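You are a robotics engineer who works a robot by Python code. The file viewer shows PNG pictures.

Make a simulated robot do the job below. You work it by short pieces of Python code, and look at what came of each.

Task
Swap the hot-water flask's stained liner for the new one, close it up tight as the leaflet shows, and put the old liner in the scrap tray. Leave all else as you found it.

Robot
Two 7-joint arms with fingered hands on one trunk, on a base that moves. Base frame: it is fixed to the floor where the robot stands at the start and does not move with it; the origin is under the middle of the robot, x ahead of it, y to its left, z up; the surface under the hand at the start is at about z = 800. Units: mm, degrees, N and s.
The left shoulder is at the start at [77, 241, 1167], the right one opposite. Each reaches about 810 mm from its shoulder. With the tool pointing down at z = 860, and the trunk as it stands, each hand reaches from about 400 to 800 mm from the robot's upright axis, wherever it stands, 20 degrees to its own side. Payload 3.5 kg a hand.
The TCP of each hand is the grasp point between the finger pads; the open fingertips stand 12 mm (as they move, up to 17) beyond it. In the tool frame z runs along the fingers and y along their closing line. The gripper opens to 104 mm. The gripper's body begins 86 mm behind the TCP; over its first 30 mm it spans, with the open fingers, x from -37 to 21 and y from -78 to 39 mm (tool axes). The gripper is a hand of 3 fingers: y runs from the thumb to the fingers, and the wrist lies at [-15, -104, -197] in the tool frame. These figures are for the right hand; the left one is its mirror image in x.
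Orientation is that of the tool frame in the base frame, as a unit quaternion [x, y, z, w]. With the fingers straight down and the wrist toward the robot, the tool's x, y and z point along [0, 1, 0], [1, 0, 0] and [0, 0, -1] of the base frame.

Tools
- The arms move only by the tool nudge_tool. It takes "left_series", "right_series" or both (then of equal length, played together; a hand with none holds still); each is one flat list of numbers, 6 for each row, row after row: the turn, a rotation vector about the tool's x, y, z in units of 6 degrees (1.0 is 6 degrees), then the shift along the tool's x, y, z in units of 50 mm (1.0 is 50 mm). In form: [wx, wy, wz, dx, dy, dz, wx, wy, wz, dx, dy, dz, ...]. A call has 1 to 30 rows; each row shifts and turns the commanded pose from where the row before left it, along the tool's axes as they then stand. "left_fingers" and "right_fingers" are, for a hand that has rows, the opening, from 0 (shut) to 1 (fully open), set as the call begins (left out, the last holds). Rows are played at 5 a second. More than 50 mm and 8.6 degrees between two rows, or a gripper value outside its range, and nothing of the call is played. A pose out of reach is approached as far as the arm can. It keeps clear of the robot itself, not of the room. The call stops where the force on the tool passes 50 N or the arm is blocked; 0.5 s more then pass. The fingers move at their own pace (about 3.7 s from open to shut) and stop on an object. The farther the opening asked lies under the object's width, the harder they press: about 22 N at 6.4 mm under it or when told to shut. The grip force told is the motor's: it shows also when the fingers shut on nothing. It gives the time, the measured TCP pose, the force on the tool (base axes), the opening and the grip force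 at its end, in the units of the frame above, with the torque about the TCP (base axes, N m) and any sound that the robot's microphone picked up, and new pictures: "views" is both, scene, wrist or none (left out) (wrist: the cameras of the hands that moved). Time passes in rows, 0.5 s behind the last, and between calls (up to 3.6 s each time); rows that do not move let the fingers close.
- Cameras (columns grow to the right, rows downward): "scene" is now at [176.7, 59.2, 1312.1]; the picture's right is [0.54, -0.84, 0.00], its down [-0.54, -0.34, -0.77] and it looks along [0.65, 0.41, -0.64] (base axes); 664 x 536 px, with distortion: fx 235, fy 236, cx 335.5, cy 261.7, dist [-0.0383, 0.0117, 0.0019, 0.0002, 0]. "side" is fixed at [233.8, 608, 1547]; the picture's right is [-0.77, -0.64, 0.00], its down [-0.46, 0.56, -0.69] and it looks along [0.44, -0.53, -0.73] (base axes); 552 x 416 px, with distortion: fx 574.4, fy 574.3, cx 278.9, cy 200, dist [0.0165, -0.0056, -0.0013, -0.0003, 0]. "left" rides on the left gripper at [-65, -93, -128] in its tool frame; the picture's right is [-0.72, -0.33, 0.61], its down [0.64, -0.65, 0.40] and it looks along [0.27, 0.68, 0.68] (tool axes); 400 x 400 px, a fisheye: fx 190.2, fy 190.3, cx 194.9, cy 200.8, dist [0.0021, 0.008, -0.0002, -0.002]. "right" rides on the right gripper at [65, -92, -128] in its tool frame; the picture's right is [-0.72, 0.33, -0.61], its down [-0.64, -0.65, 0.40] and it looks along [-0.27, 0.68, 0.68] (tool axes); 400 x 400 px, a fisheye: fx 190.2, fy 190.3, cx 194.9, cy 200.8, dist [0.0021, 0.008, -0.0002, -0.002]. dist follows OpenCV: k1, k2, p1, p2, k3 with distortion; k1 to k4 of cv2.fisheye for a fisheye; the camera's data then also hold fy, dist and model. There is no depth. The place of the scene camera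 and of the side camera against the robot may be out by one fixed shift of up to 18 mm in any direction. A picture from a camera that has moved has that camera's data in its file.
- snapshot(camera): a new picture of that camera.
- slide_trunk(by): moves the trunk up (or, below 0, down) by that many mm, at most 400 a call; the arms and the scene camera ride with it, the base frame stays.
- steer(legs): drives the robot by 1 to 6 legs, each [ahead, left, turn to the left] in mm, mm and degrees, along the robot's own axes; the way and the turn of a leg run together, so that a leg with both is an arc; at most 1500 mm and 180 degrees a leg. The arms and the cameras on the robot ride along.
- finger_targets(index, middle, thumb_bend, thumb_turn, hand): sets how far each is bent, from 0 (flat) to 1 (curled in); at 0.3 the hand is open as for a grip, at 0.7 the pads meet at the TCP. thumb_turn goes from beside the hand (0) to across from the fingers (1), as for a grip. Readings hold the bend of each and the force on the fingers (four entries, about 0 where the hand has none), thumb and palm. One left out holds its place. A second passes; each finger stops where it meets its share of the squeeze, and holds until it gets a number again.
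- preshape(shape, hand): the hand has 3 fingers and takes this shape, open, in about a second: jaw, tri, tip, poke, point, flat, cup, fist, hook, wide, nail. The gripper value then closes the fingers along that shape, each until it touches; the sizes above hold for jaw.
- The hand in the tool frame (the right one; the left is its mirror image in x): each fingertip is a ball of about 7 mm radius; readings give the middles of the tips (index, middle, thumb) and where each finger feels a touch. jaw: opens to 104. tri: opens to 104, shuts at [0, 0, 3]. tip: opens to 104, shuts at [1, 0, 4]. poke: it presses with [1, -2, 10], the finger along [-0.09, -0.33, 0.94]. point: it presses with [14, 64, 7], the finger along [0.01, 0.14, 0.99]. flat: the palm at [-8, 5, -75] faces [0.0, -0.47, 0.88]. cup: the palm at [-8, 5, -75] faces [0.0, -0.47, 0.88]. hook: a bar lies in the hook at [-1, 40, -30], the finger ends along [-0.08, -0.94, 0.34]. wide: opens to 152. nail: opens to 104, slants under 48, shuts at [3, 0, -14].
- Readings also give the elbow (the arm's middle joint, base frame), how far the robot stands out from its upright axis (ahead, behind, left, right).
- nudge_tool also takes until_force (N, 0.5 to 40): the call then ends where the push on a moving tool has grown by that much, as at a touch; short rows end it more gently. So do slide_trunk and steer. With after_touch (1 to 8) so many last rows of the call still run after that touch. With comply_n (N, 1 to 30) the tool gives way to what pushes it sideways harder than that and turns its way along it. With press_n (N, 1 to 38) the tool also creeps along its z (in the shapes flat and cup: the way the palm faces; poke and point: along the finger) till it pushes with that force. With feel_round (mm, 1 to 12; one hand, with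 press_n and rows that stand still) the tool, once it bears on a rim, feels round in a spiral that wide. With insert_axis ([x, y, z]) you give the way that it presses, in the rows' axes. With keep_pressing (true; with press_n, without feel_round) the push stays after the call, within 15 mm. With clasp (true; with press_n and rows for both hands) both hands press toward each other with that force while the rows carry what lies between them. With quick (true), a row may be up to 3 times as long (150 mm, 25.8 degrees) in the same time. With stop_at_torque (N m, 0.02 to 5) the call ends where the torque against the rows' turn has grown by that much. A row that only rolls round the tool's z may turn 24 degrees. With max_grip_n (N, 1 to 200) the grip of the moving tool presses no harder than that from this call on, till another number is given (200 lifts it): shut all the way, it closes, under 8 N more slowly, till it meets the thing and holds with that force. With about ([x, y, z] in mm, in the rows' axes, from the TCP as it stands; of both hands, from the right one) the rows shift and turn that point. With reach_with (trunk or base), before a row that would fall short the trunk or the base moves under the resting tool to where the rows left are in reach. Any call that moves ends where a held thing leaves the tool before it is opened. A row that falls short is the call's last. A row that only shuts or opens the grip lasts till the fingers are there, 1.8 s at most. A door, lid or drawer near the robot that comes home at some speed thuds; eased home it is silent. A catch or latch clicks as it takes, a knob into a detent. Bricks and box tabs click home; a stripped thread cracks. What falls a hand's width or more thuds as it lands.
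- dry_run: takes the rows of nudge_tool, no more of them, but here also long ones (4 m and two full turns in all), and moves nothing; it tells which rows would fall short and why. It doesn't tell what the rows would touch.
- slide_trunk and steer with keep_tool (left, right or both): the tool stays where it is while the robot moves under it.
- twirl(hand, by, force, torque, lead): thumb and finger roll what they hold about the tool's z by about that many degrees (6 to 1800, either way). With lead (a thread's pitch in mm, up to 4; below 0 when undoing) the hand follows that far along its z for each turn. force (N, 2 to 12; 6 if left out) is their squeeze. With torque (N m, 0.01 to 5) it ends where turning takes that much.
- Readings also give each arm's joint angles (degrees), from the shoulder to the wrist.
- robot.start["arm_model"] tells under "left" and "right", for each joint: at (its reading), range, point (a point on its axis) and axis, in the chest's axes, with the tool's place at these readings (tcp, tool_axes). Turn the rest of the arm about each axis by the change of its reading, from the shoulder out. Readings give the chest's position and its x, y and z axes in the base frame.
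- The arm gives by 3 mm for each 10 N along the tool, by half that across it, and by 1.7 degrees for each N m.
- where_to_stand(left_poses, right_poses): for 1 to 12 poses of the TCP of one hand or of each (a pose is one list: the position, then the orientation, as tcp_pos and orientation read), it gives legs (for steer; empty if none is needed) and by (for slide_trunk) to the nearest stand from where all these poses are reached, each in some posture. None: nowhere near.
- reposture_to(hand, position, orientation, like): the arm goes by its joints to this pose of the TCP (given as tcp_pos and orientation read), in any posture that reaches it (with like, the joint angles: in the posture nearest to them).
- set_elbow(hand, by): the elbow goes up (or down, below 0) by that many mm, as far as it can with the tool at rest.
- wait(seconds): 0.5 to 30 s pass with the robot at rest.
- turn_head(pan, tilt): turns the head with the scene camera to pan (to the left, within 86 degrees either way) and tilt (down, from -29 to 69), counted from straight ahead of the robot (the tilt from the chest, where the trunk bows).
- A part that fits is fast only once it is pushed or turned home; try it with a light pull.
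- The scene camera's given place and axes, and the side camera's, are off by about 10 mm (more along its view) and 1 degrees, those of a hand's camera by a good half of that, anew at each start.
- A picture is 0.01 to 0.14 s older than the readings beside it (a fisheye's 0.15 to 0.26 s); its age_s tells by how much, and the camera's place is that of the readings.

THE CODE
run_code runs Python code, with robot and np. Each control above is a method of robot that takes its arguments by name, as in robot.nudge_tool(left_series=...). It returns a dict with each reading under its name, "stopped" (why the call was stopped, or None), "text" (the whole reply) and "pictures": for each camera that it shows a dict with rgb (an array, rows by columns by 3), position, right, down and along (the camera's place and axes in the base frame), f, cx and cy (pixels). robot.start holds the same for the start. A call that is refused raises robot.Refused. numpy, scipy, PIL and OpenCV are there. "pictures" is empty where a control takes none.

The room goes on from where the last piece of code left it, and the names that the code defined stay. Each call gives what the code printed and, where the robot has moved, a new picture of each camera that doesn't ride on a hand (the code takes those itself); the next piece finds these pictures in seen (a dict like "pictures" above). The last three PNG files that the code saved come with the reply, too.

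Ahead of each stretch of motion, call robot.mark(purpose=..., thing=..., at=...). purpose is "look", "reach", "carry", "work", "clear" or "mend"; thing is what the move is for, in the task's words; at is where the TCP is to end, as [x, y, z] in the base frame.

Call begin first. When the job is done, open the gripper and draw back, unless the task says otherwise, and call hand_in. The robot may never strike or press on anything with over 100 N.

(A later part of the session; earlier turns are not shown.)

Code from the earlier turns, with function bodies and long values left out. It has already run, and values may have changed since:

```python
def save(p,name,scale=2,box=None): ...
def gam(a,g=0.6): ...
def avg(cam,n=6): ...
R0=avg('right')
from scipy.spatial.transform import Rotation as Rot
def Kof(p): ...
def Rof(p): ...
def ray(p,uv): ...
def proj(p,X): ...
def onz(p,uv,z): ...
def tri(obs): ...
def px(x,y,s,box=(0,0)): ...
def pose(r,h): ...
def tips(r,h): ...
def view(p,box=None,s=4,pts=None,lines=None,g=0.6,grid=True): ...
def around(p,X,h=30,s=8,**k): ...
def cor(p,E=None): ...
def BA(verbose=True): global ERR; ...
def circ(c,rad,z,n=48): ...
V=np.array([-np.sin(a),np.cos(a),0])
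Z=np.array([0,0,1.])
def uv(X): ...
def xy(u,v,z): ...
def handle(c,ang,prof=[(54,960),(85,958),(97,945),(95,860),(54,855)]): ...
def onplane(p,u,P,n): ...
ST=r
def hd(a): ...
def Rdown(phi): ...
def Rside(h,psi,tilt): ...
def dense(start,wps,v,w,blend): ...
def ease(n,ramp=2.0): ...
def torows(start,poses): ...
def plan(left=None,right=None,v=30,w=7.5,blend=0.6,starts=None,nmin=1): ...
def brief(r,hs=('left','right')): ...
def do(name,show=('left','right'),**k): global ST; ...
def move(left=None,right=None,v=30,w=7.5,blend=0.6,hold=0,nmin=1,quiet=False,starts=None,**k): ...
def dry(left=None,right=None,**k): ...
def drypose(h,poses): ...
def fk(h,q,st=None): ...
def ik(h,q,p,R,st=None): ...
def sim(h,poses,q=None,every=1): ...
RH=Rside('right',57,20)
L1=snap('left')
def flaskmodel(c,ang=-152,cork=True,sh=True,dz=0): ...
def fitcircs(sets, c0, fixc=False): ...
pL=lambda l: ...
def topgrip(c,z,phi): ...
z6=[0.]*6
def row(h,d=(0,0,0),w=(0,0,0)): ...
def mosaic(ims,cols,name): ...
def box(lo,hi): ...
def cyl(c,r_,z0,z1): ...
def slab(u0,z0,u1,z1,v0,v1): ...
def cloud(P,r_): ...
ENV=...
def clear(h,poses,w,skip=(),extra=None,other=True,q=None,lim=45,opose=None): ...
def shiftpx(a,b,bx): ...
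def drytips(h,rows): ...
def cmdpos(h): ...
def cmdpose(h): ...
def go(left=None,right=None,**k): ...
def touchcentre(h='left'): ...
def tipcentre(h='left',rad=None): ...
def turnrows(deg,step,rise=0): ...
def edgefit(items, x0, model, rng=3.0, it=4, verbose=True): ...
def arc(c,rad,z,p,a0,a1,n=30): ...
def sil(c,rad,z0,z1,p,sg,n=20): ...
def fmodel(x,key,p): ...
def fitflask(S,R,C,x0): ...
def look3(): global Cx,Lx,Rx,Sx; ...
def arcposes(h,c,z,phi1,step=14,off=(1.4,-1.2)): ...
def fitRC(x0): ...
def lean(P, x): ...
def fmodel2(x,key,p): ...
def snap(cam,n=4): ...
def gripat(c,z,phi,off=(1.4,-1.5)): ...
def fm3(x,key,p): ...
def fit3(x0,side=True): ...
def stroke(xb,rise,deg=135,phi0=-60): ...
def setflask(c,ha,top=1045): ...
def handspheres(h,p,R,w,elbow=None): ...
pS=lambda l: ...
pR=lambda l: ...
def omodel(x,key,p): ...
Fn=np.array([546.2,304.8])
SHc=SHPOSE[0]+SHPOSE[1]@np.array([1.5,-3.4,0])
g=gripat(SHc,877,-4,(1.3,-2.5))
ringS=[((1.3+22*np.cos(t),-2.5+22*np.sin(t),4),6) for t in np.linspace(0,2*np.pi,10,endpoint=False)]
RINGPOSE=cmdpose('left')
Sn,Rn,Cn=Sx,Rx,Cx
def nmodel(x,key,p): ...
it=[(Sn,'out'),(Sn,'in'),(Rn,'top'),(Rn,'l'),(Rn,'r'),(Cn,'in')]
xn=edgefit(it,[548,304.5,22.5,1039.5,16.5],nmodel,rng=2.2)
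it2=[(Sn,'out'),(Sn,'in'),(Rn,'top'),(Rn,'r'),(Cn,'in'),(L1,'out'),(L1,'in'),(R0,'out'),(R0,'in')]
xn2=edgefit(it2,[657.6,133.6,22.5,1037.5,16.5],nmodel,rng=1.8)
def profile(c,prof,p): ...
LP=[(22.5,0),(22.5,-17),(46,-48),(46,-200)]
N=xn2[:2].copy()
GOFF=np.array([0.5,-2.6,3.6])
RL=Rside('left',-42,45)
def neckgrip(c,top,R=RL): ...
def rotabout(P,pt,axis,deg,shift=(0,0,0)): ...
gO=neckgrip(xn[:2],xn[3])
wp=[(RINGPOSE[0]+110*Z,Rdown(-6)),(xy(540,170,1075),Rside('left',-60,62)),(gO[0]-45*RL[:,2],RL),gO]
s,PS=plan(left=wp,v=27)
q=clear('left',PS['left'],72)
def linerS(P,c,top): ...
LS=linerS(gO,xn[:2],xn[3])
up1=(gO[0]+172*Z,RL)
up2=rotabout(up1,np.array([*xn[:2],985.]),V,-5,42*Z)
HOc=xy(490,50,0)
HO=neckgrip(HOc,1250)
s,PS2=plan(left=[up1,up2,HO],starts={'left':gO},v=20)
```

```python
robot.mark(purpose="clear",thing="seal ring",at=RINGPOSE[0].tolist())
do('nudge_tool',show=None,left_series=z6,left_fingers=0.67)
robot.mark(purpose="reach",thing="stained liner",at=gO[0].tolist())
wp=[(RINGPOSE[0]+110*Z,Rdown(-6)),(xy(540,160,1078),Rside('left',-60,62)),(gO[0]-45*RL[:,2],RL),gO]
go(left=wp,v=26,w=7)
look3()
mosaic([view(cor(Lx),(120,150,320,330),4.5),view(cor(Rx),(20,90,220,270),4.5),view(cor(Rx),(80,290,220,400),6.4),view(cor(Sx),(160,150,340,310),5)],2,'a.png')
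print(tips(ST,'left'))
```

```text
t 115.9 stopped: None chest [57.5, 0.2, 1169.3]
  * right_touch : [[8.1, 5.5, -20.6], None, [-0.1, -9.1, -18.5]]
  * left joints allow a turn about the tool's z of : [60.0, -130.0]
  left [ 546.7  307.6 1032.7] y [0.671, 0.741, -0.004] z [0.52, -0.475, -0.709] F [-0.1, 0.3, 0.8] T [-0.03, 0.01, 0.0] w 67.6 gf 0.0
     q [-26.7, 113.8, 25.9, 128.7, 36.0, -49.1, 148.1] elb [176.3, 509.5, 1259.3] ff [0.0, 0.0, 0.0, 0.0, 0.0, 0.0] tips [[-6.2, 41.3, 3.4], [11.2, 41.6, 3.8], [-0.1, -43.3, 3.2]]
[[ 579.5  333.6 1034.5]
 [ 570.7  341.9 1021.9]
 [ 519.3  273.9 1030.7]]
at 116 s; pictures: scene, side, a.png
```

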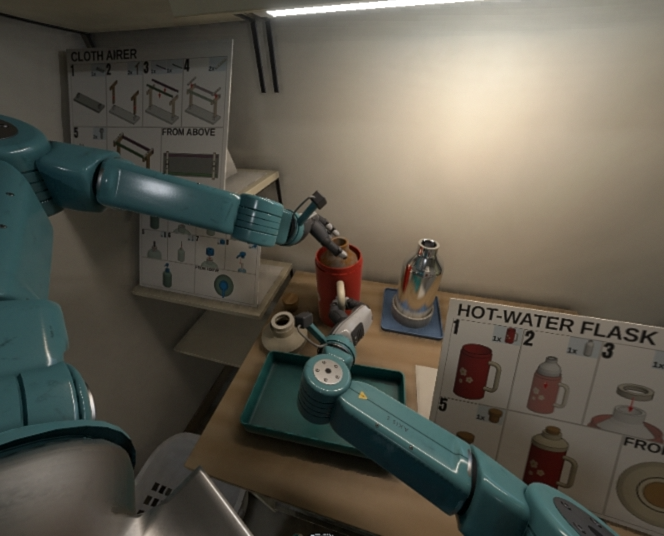

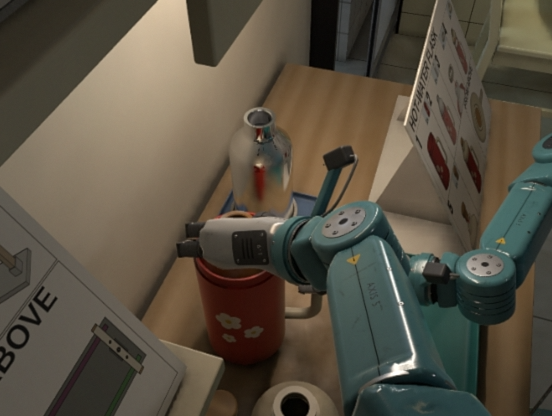

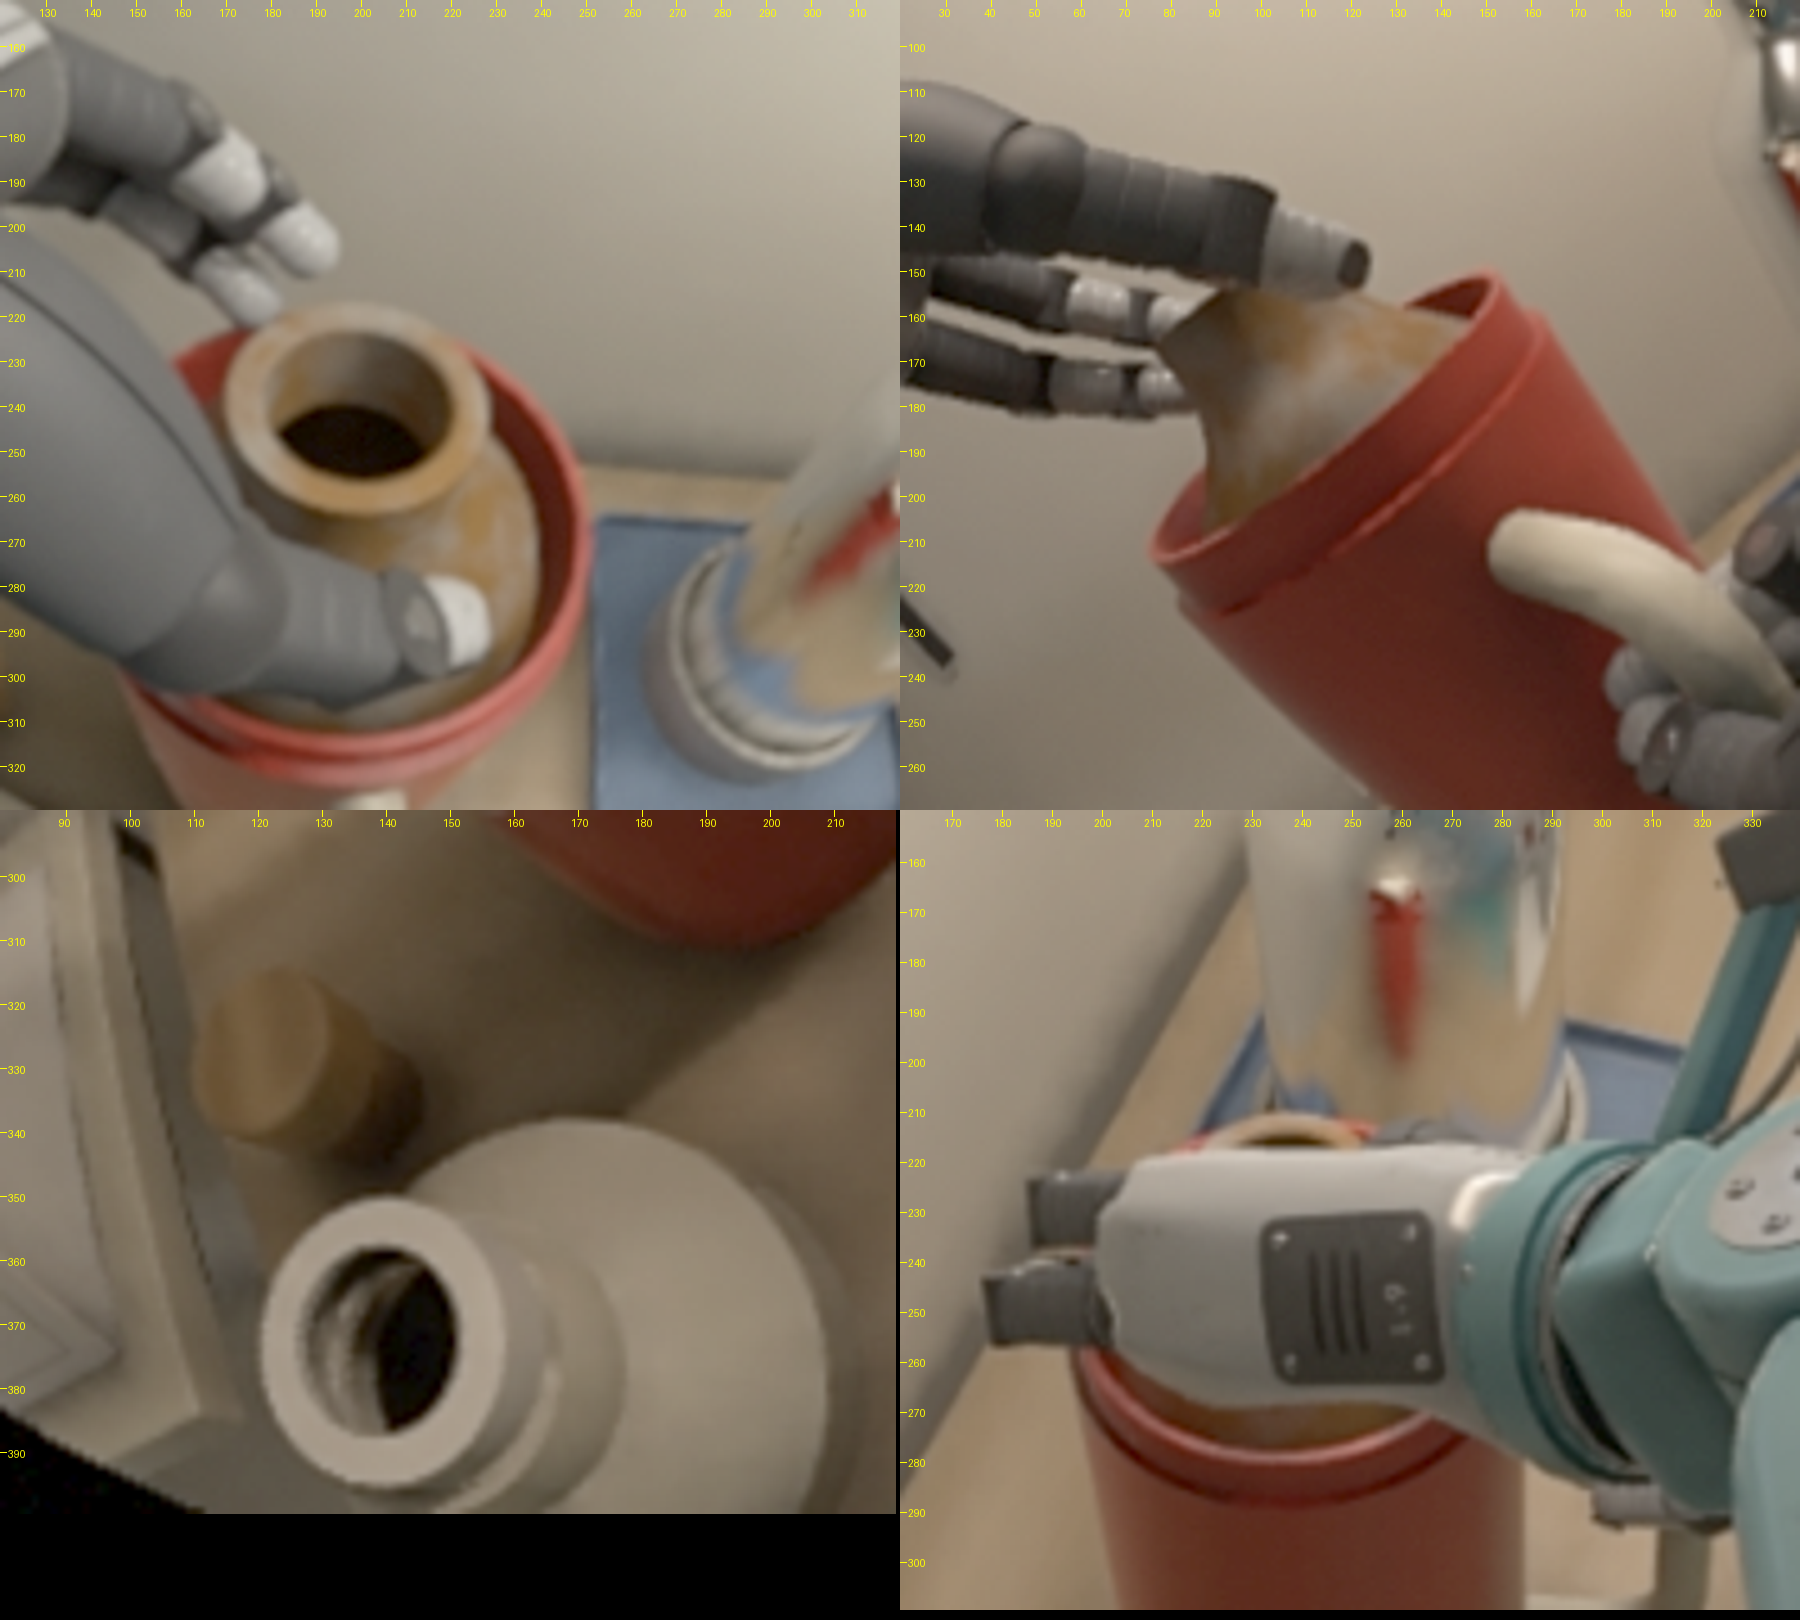

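```python
Lold0=Lx
do('nudge_tool',show=('left',),left_series=z6*6,left_fingers=0,max_grip_n=18)
OLDGRIP=cmdpose('left'); print(OLDGRIP[0],tips(ST,'left')); Lold1=snap('left')
robot.mark(purpose="carry",thing="stained liner",at=up2[0].tolist())
do('nudge_tool',left_series=row('left',(0,0,2.5))+row('left',(0,0,5))*4+z6*2,until_force=9)
look3()
mosaic([view(cor(Lold1),(120,150,320,330),4.5),view(cor(Lx),(120,150,320,330),4.5),view(cor(Rx),(20,90,220,270),4.5)],2,'a.png')
```

```text
t 118.7 stopped: None chest [57.4, 0.2, 1169.3]
  * left_mean force : [-0.13, -0.19, 0.23]
  * left_touch : [[-4.9, 21.3, 3.2], [10.6, 19.4, 3.6], [0.4, -24.5, 2.6]]
  * right_mean force : [0.03, 0.14, 0.16]
  * right_touch : [[7.5, 6.0, -20.9], None, [0.5, -9.1, -18.6]]
  * left joints allow a turn about the tool's z of : [60.0, -130.0]
  left [ 546.3  307.7 1032.9] y [0.672, 0.741, -0.006] z [0.519, -0.477, -0.709] F [-0.3, -0.5, 0.3] T [0.02, -0.03, 0.01] w 38.0 gf 12.6
     q [-26.6, 113.7, 25.8, 128.8, 36.0, -49.1, 147.9] elb [175.7, 515.1, 1258.6] ff [8.2, 4.4, 0.1, 0.1, 12.8, 0.0] tips [[-6.3, 25.0, 3.4], [10.6, 25.4, 3.5], [0.3, -29.2, 3.3]]
[ 546.5  308.  1032.7] [[ 568.2  321.6 1034.8]
 [ 559.6  329.9 1022.8]
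 [ 528.2  284.6 1030.5]]
t 120.3 stopped: None chest [57.7, 0.2, 1169.3]
  * left_mean force : [-0.61, -0.15, -3.25]
  * left_touch : [[-4.6, 20.9, 3.0], [11.1, 19.4, 4.4], [0.8, -23.6, 3.4]]
  * right_mean force : [-0.28, 0.76, 0.21]
  * right_touch : [[7.5, 5.0, -20.5], None, [0.3, -9.1, -18.1]]
  * left joints allow a turn about the tool's z of : [60.0, -130.0]
  left [ 546.1  308.8 1055.1] y [0.672, 0.741, -0.006] z [0.519, -0.477, -0.709] F [0.1, 0.5, -3.8] T [-0.02, 0.02, -0.02] w 37.4 gf 17.7
     q [-21.6, 113.6, 25.3, 128.7, 42.1, -49.3, 143.6] elb [168.3, 512.9, 1266.9] ff [10.8, 5.8, 0.0, 0.0, 17.6, 0.1] tips [[-7.2, 24.9, 3.8], [11.0, 24.8, 2.7], [0.3, -29.2, 3.3]]
  right [478.7 260.4 929.6] y [0.838, -0.546, -0.006] z [0.509, 0.786, -0.35] F [-0.6, -0.2, -0.7] T [0.03, 0.05, 0.0] w 0.5 gf 9.2
     q [57.0, -17.5, -88.7, 78.7, -24.3, -77.7, 158.4] elb [284.9, -123.0, 980.7] ff [8.2, 0.1, 0.0, 0.0, 5.9, 0.0] tips [[6.9, 3.5, 4.9], [-11.2, 1.6, 2.4], [0.0, -4.8, 1.3]]
at 120 s; pictures: scene, side, a.png
```

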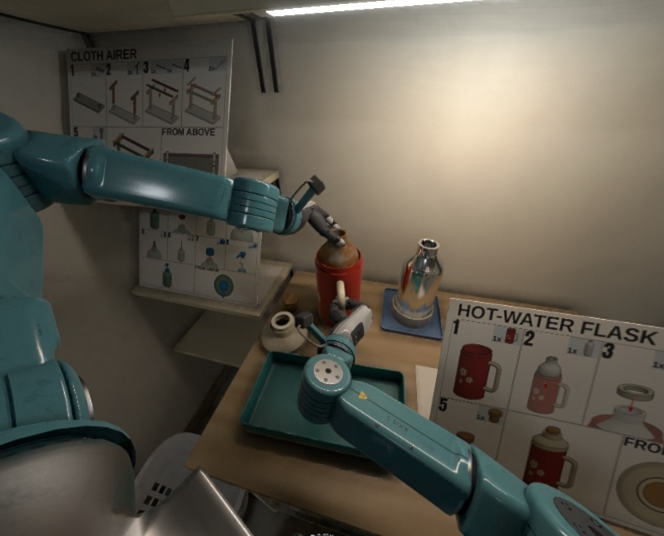

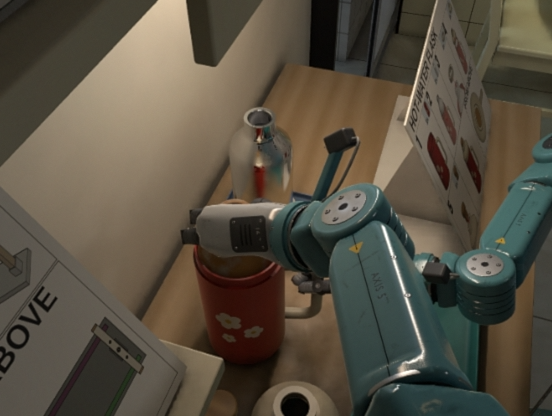

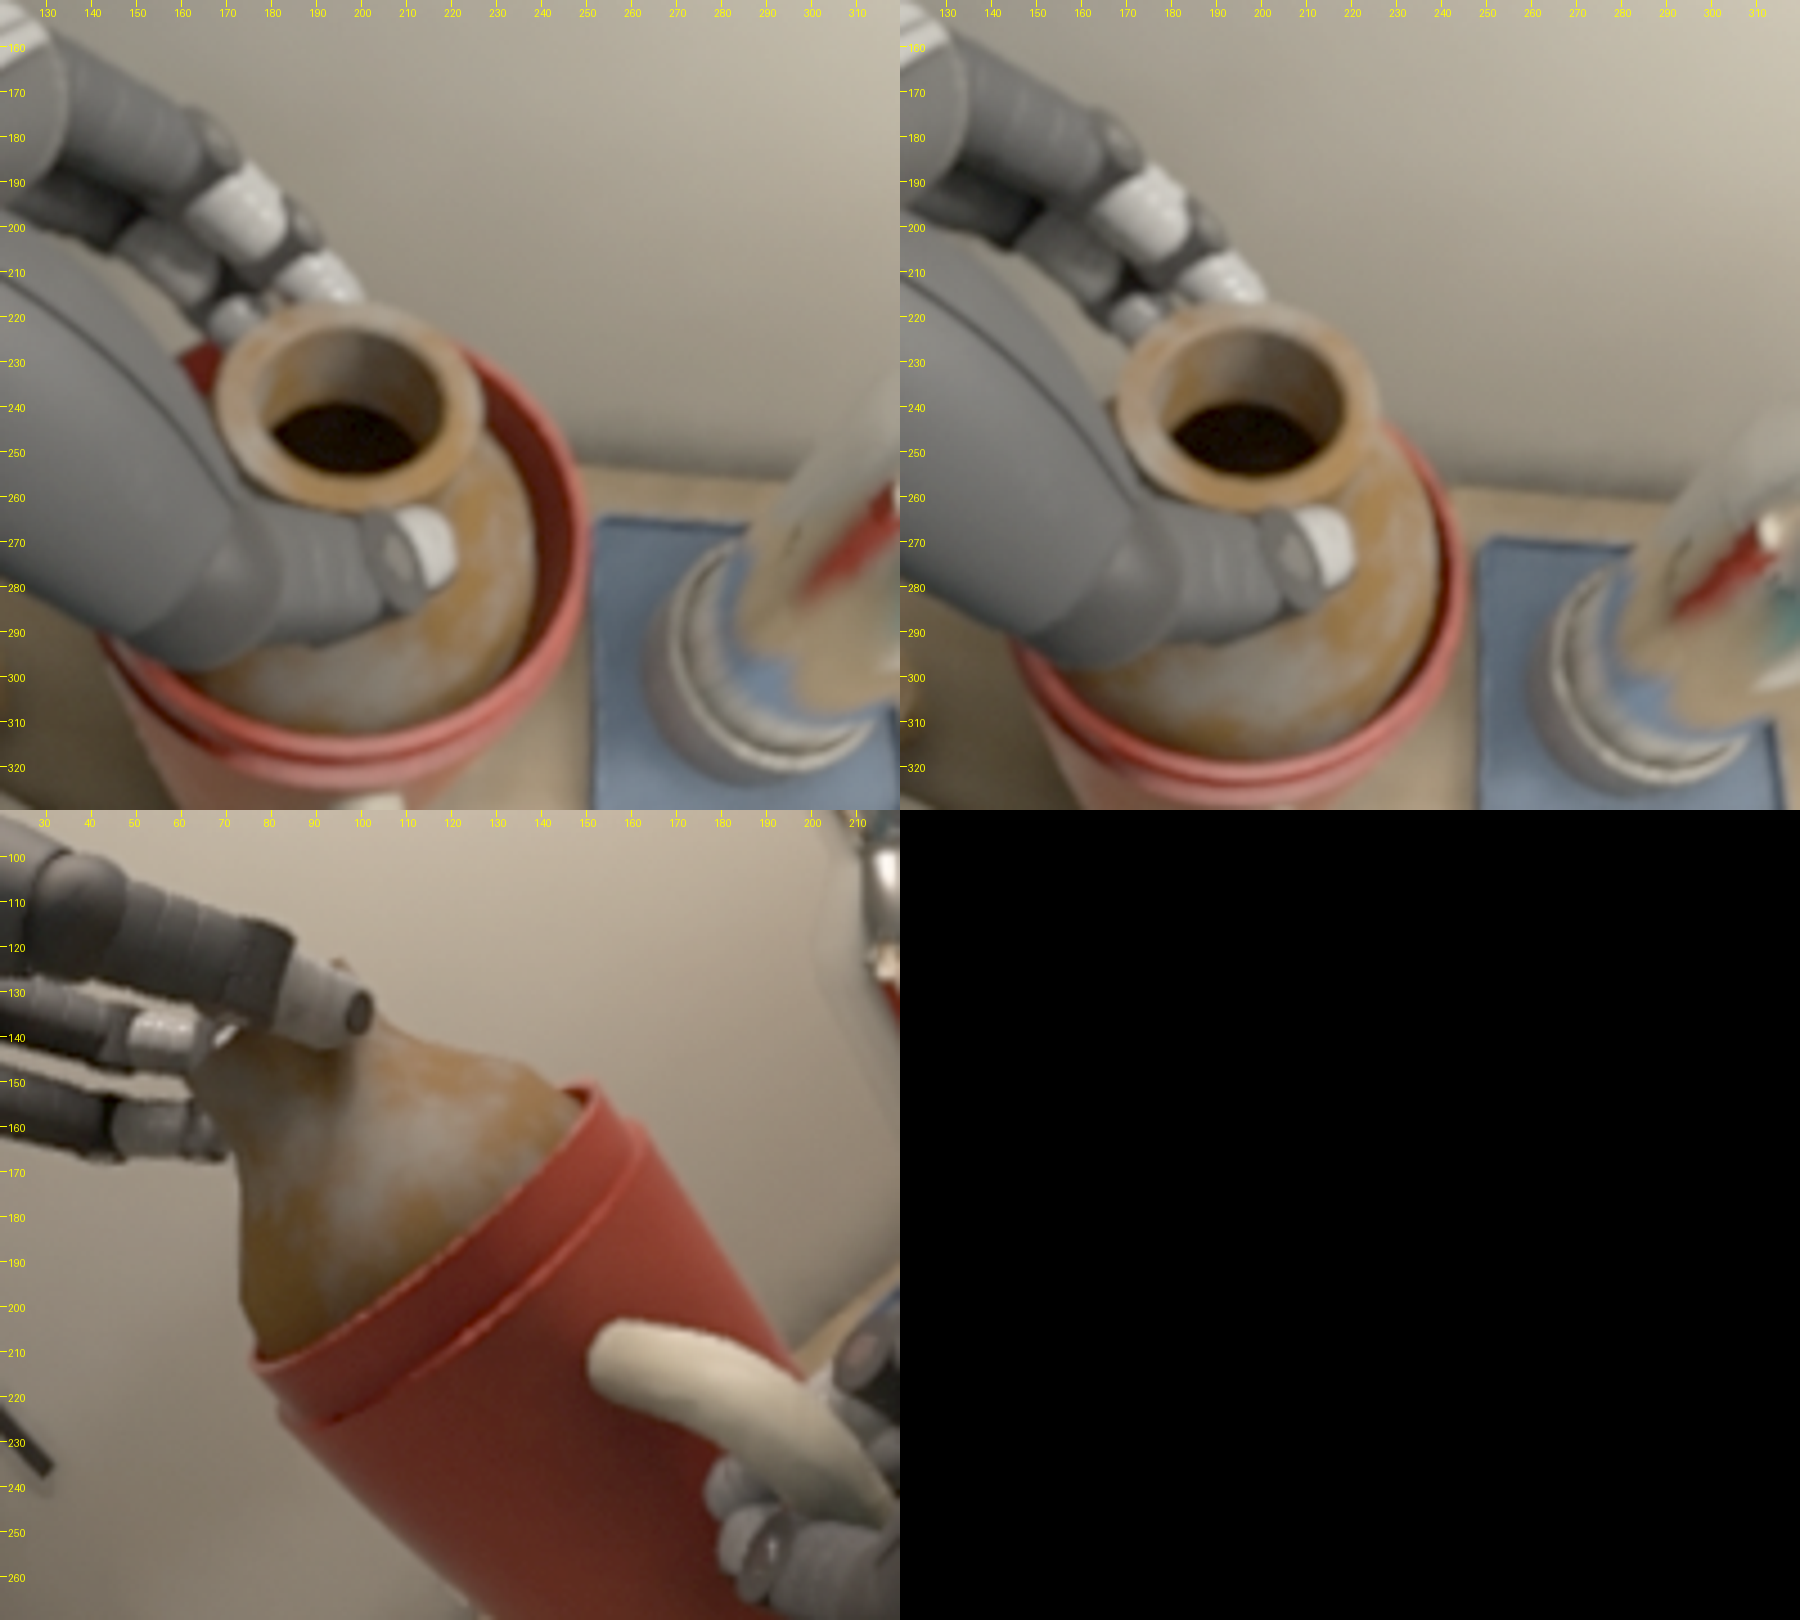

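```python
up1=(OLDGRIP[0]+np.array([-0.5,0,172]),RL); up2=rotabout(up1,np.array([*Fn,985.]),V,-5,42*Z)
s,PS=plan(left=[up1,up2],v=16); clear('left',PS['left'],40,skip=('flask','flasktop'))
go(left=[up1,up2],v=16,hold=2)
look3()
mosaic([view(cor(Rx),(0,30,240,270),3.7),view(cor(Cx),(220,20,440,300),3.2)],2,'a.png')
```

```text
left 15 poses; cam/valance 34@11 | q [  4. 121.  31. 122.  77. -56. 121.] elbow uv [ 292.  413. 1331.]
t 123.8 stopped: None chest [57.6, 0.4, 1169.3]
  * left_mean force : [0.18, 0.16, -3.34]
  * left_touch : [[-4.9, 20.9, 2.9], [9.7, 19.4, 4.3], [-1.0, -24.8, 3.3]]
  * right_mean force : [-0.39, 0.34, 0.43]
  * right_touch : [[8.2, 6.0, -21.0], None, [0.5, -8.6, -18.9]]
  * left joints allow a turn about the tool's z of : [60.0, -120.0]
  left [ 528.5  301.3 1245. ] y [0.669, 0.739, 0.074] z [0.579, -0.457, -0.675] F [0.0, 0.3, -3.3] T [-0.01, 0.05, 0.02] w 36.8 gf 18.5
     q [3.3, 120.8, 31.7, 121.5, 77.4, -56.1, 121.2] elb [116.8, 491.4, 1328.1] ff [10.8, 5.1, 0.0, 0.0, 16.7, 0.0] tips [[-7.2, 24.9, 3.8], [11.0, 24.8, 2.7], [-1.4, -29.1, 2.8]]
at 124 s; pictures: scene, side, a.png
```

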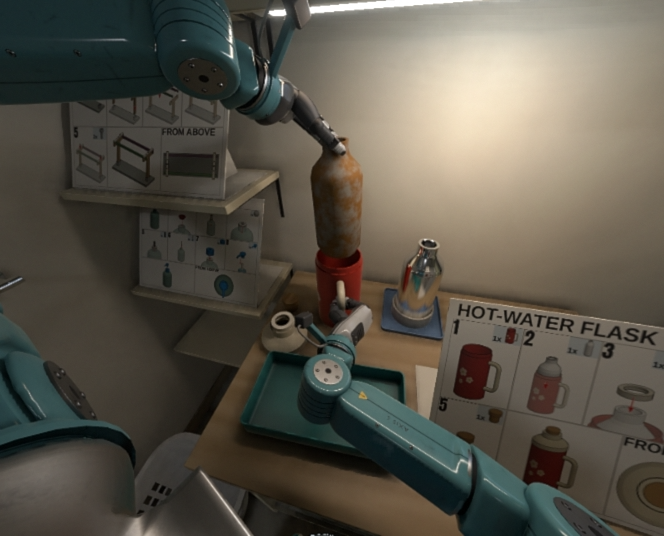

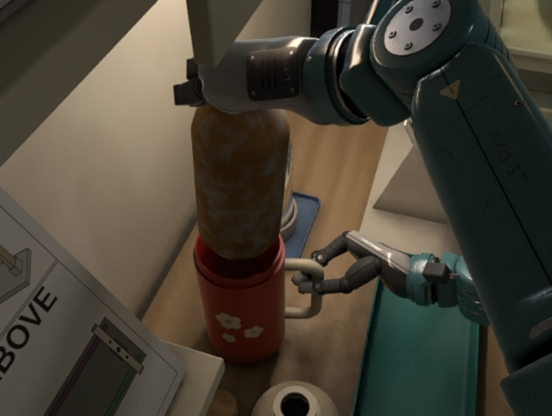

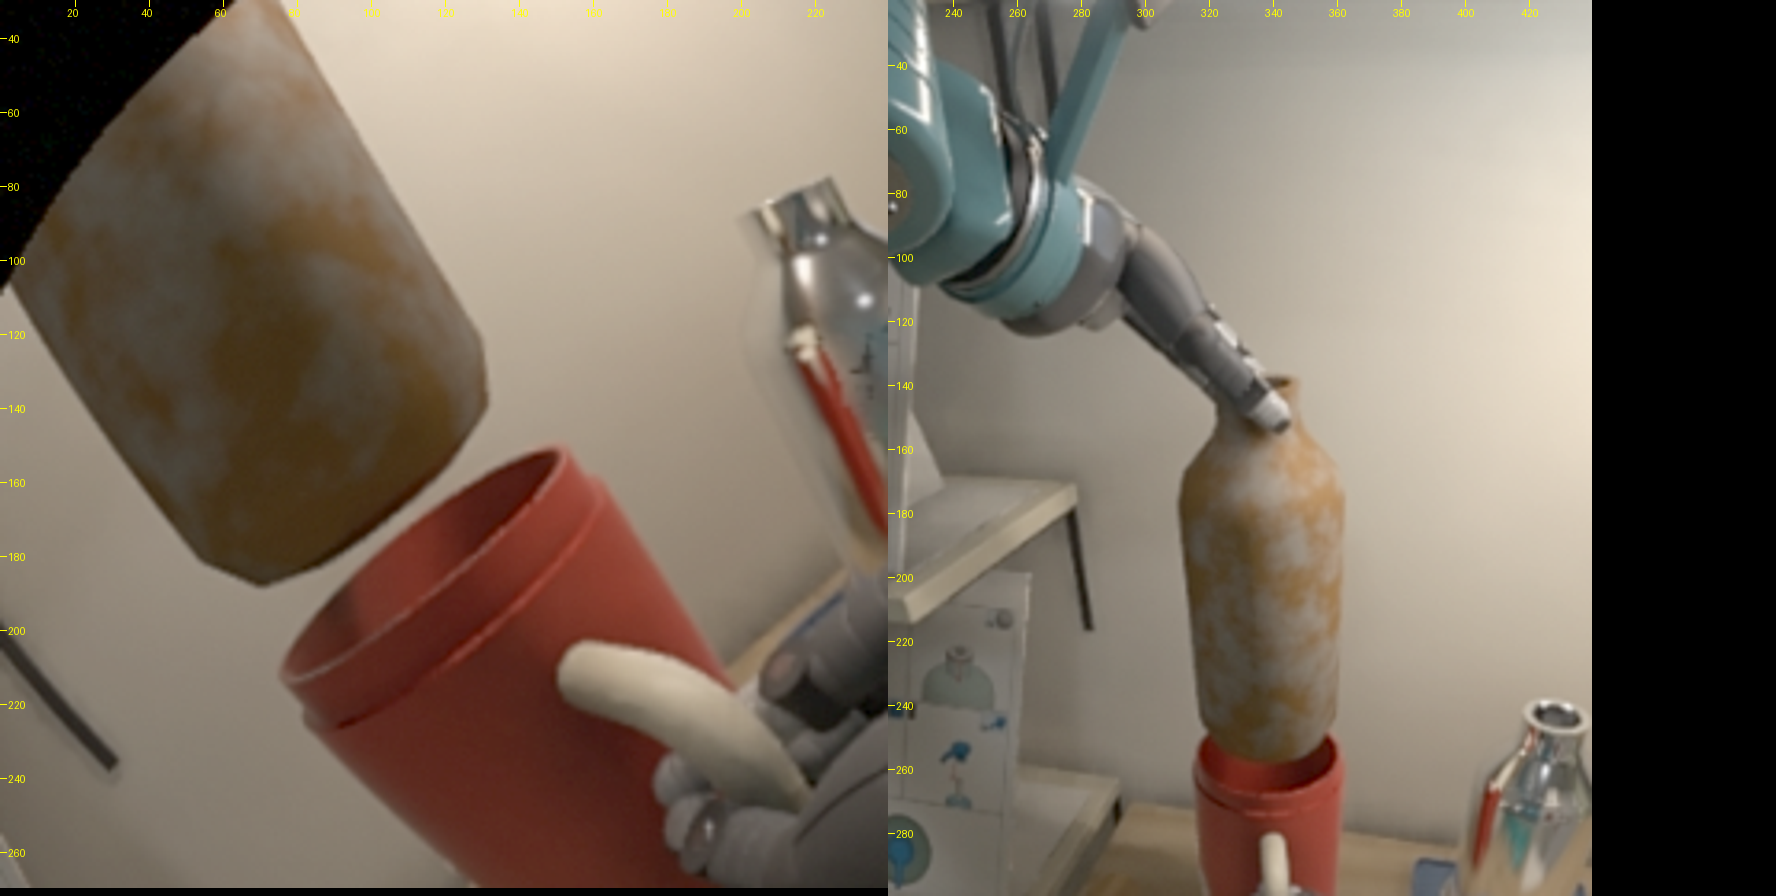

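```python
def lframe(T,B):
    a=(T-B)/np.linalg.norm(T-B); return a
def lmodel(x,key,p):
    # x: top(3), lean(2: xy offset of the point 200 mm down), radius, length, foot radius
    T=x[:3]; d=np.array([x[3],x[4],0.]); d[2]=-np.sqrt(200**2-x[3]**2-x[4]**2); d/=200
    e=p['position']-T; e=e-d*(e@d); D=np.linalg.norm(e); e/=D; f=np.cross(-d,e)
    def ring(rad,s,a0,a1,n=24): t=np.radians(np.linspace(a0,a1,n))[:,None]; return T+d*s+rad*(np.cos(t)*e+np.sin(t)*f)
    def line(rad,s0,s1,sg,n=24): t=sg*np.arccos(min(rad/D,.99)); return T+d*np.linspace(s0,s1,n)[:,None]+rad*(np.cos(t)*e+np.sin(t)*f)
    k=key[0] if isinstance(key,tuple) else key; s0,s1=key[1:] if isinstance(key,tuple) else (65,205)
    if k=='l': return line(x[5],s0,s1,-1)
    if k=='r': return line(x[5],s0,s1,1)
    if k=='foot': return ring(x[7],x[6],-70,70)
    if k=='in': return ring(16.6,0,-175,175,30)
    if k=='out': return ring(23.1,0,-175,175,30)
def linerguess(grip,top):
    P=pose(ST,'left'); T=P[0]+P[1]@(grip[1].T@(np.array(top)-grip[0])); d=P[1]@(grip[1].T@(-Z))*200
    return np.r_[T,d[:2]]
x0=np.r_[linerguess(OLDGRIP,[xn[0],xn[1]+0.7,xn[3]]),47,231,38]; print(x0)
it=[(Rx,('l',130,205)),(Rx,('r',110,205)),(Rx,'foot'),(Cx,'l'),(Cx,'r'),(Sx,('l',70,205)),(Sx,('r',70,205)),(Lx,'in')]
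xl=edgefit(it,x0,lmodel,rng=4,it=5)
mosaic([view(cor(p),b,s_,lines=[lmodel(xl,k,p) for q,k in it if q is p]) for p,b,s_ in[(Rx,(0,30,170,240),3.7),(Cx,(280,110,400,280),4.6),(Sx,(170,90,320,300),3.7)]],3,'a.png')
```

```text
[ 528.6  298.3 1251.9   15.9    5.5   47.   231.    38. ]
fit [527.68, 299.26, 1250.21, 14.87, 3.36, 48.21, 228.64, 29.04] med 0.2 n 205
at 124 s; pictures: a.png
```

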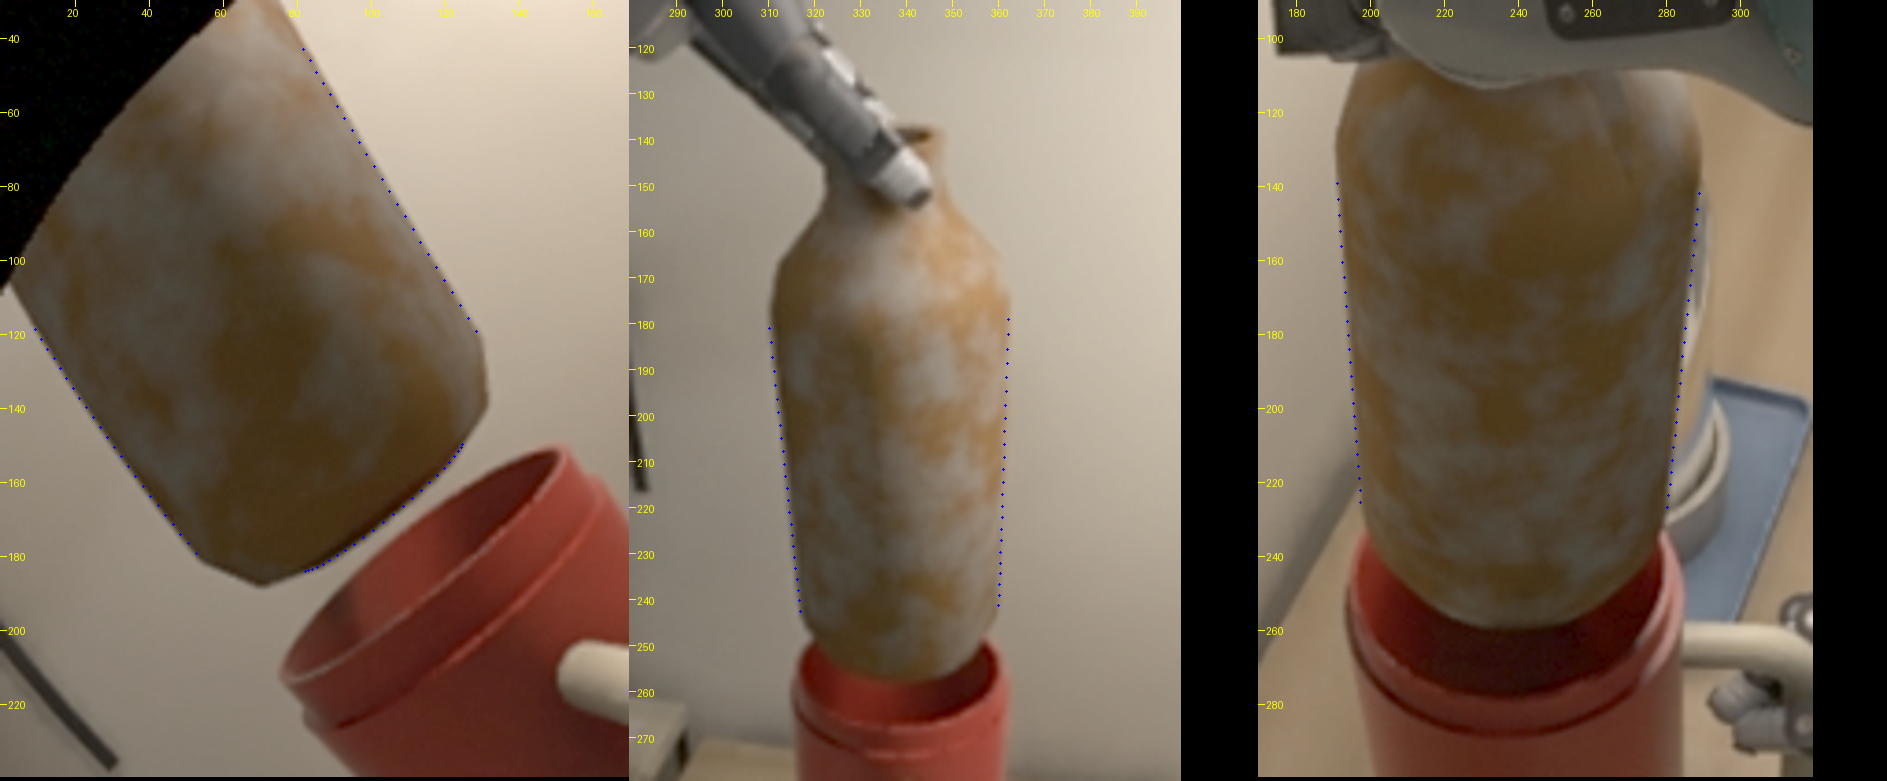

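```python
def laxis(x): T=np.array(x[:3]); d=np.array([x[3],x[4],-np.sqrt(200**2-x[3]**2-x[4]**2)])/200; return T,d
T,d=laxis(xl); mid=T+122*d
zz=hd(72); zz=zz-d*(zz@d); zz/=np.linalg.norm(zz); RB=np.stack([-d,np.cross(zz,-d),zz],1)
gB=(mid-RB@np.array([0,-1.0,0.0]),RB); preB=(gB[0]-75*zz,RB)
HANDLEPOSE=cmdpose('right')
wp=[(HANDLEPOSE[0]-48*RH[:,2],RH),preB]
ENV['old']=cloud(np.array([T+d*s for s in range(55,190,8)]),48); ENV.pop('flasktop')
s,PS=plan(right=wp,v=25); q=clear('right',PS['right'],31); clear('right',[preB],152,q=q); clear('right',plan(right=[gB],starts={'right':preB},v=15)[1]['right'],124,q=q); dry(right=wp+[gB]); print(gB[0],uv(gB[0]))
```

```text
right 12 poses; thumbtip/handle -1@1, thumb/handle 10@0, tip/flask 11@0, tip/handle 13@1, thumbtip/old 18@11, tip/old 19@11, finger/handle 26@0, thumbtip/flask 30@0, knuckle/handle 34@0, finger/flask 35@0, palm/handle 37@0 | q [ 70.  -3. -76.  97. -22. -58. 161.] elbow uv [ 246. -310. 1028.]
right 1 poses;  | q [ 70.  -3. -76.  97. -22. -58. 161.] elbow uv [ 246. -310. 1028.]
right 8 poses; palm/old 9@7, thumbtip/old 11@6, knuckle/old 13@7, tip/old 14@6, thumb/old 14@7, finger/old 23@7 | q [ 73. -17. -75.  75. -25. -50. 164.] elbow uv [ 262. -240. 1049.]
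13 rows: every row is in reach
right fingertips at the last pose, as now bent (base frame): [[542.0, 304.0, 1137.0], [540.0, 302.0, 1119.0], [533.0, 303.0, 1129.0]]
[ 537.7  301.  1128.6] [ 611.    79.8 1128.6]
at 124 s; pictures: scene, side
```

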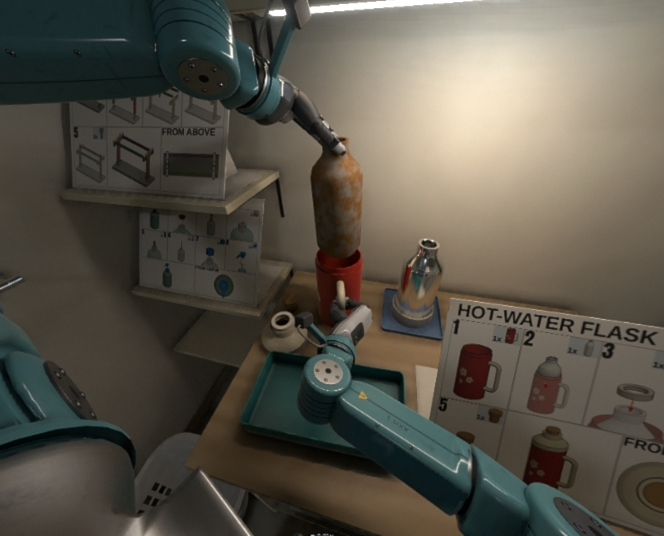

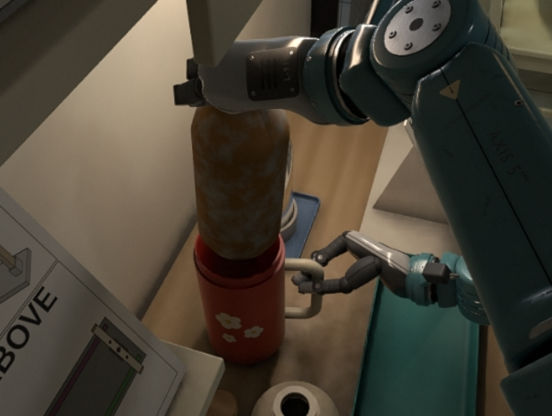

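```python
setflask(Fn,-144); ENV.pop('flasktop')
wp=[(HANDLEPOSE[0]-52*RH[:,2],RH),preB]
s,PS=plan(right=wp,v=25); clear('right',PS['right'][3:],70)
robot.mark(purpose="clear",thing="flask's handle",at=wp[0][0].tolist())
do('nudge_tool',show=('right',),right_series=z6,right_fingers=0.33,max_grip_n=16)
robot.mark(purpose="reach",thing="stained liner",at=gB[0].tolist())
go(right=wp,v=25,right_fingers=1.0)
do('preshape',shape='wide',hand='right')
look3()
it=[(Rx,('l',70,150)),(Rx,('r',70,120)),(Cx,('l',65,130)),(Cx,('r',65,130)),(Sx,('l',70,205)),(Sx,('r',70,205)),(Lx,'in')]
xl2=edgefit(it,xl,lmodel,rng=4,it=5)
mosaic([view(cor(p),b,s_,lines=[lmodel(xl2,k,p) for q,k in it if q is p],pts=tips(ST,'right')) for p,b,s_ in[(Rx,None,2.2),(Sx,(150,60,400,310),3.5)]],2,'a.png')
```

```text
right 9 poses; thumbtip/old 26@8, tip/old 27@8, thumbtip/handle 28@0, tip/handle 38@0, tip/flask 39@3 | q [ 70.  -3. -76.  97. -22. -58. 161.] elbow uv [ 246. -310. 1027.]
t 125.4 stopped: None chest [57.7, 0.3, 1169.3]
  * left_mean force : [-0.12, 0.14, -3.32]
  * left_touch : [[-5.5, 21.3, 3.7], [11.1, 19.8, 4.7], [0.0, -23.9, 3.1]]
  * right_mean force : [-0.23, -0.14, 0.0]
  * right joints allow a turn about the tool's z of : [20.0, -200.0]
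  right [478.6 260.4 929.6] y [0.837, -0.547, -0.004] z [0.511, 0.785, -0.349] F [-0.2, -0.8, -0.3] T [-0.01, 0.0, 0.01] w 34.3 gf 0.1
     q [57.0, -17.5, -88.7, 78.7, -24.4, -77.7, 158.4] elb [284.8, -123.5, 978.6] ff [0.1, 0.0, 0.0, 0.0, 0.1, 0.1] tips [[6.4, 24.2, 4.4], [-11.7, 24.6, 3.2], [-0.7, -24.9, 3.1]]
t 128.3 stopped: None chest [58.0, -0.3, 1168.9]
  * left_touch : [[-5.3, 20.9, 2.7], [11.6, 19.9, 4.2], [0.3, -24.2, 3.1]]
  * right joints allow a turn about the tool's z of : [100.0, -60.0]
  right [ 514.9  229.3 1123.6] y [0.949, -0.307, 0.064] z [0.305, 0.951, 0.04] F [0.3, -0.6, -0.6] T [0.0, 0.02, 0.01] w 94.8 gf 0.1
     q [74.8, -2.0, -80.6, 97.3, -20.9, -59.2, 166.6] elb [353.4, -201.4, 1047.0] ff [0.1, 0.0, 0.1, 0.0, 0.1, 0.0] tips [[5.2, 58.8, 2.3], [-11.0, 58.8, 3.8], [-0.2, -60.5, 0.4]]
t 129.2 stopped: None chest [57.7, -0.3, 1168.9]
  * left_touch : [[-4.3, 21.5, 3.5], [11.1, 20.2, 3.7], [-0.2, -23.6, 3.4]]
  left [ 528.5  301.3 1244.7] y [0.669, 0.739, 0.074] z [0.579, -0.457, -0.675] F [-0.4, -0.7, -3.0] T [0.0, 0.06, 0.01] w 36.7 gf 17.8
     q [3.4, 120.8, 31.7, 121.4, 77.6, -56.2, 121.0] elb [120.7, 492.5, 1328.3] ff [10.6, 5.7, 0.1, 0.0, 17.0, 0.0] tips [[-6.4, 23.9, 4.5], [11.0, 24.8, 2.7], [-0.3, -28.9, 2.1]]
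  right [ 514.5  229.3 1123.6] y [0.949, -0.307, 0.064] z [0.305, 0.951, 0.04] F [-0.7, -0.1, -0.3] T [0.04, 0.01, 0.01] w 150.3 gf 0.1
     q [74.8, -2.0, -80.6, 97.3, -20.9, -59.3, 166.6] elb [353.4, -201.4, 1047.0] ff [0.1, 0.1, 0.0, 0.1, 0.1, 0.0] tips [[6.8, 80.6, -12.9], [-11.0, 79.9, -11.3], [-1.5, -83.4, -14.8]]
fit [527.58, 299.65, 1249.4, 15.84, 5.08, 48.06, 228.64, 29.04] med 0.19 n 171
at 129 s; pictures: scene, side, a.png
```

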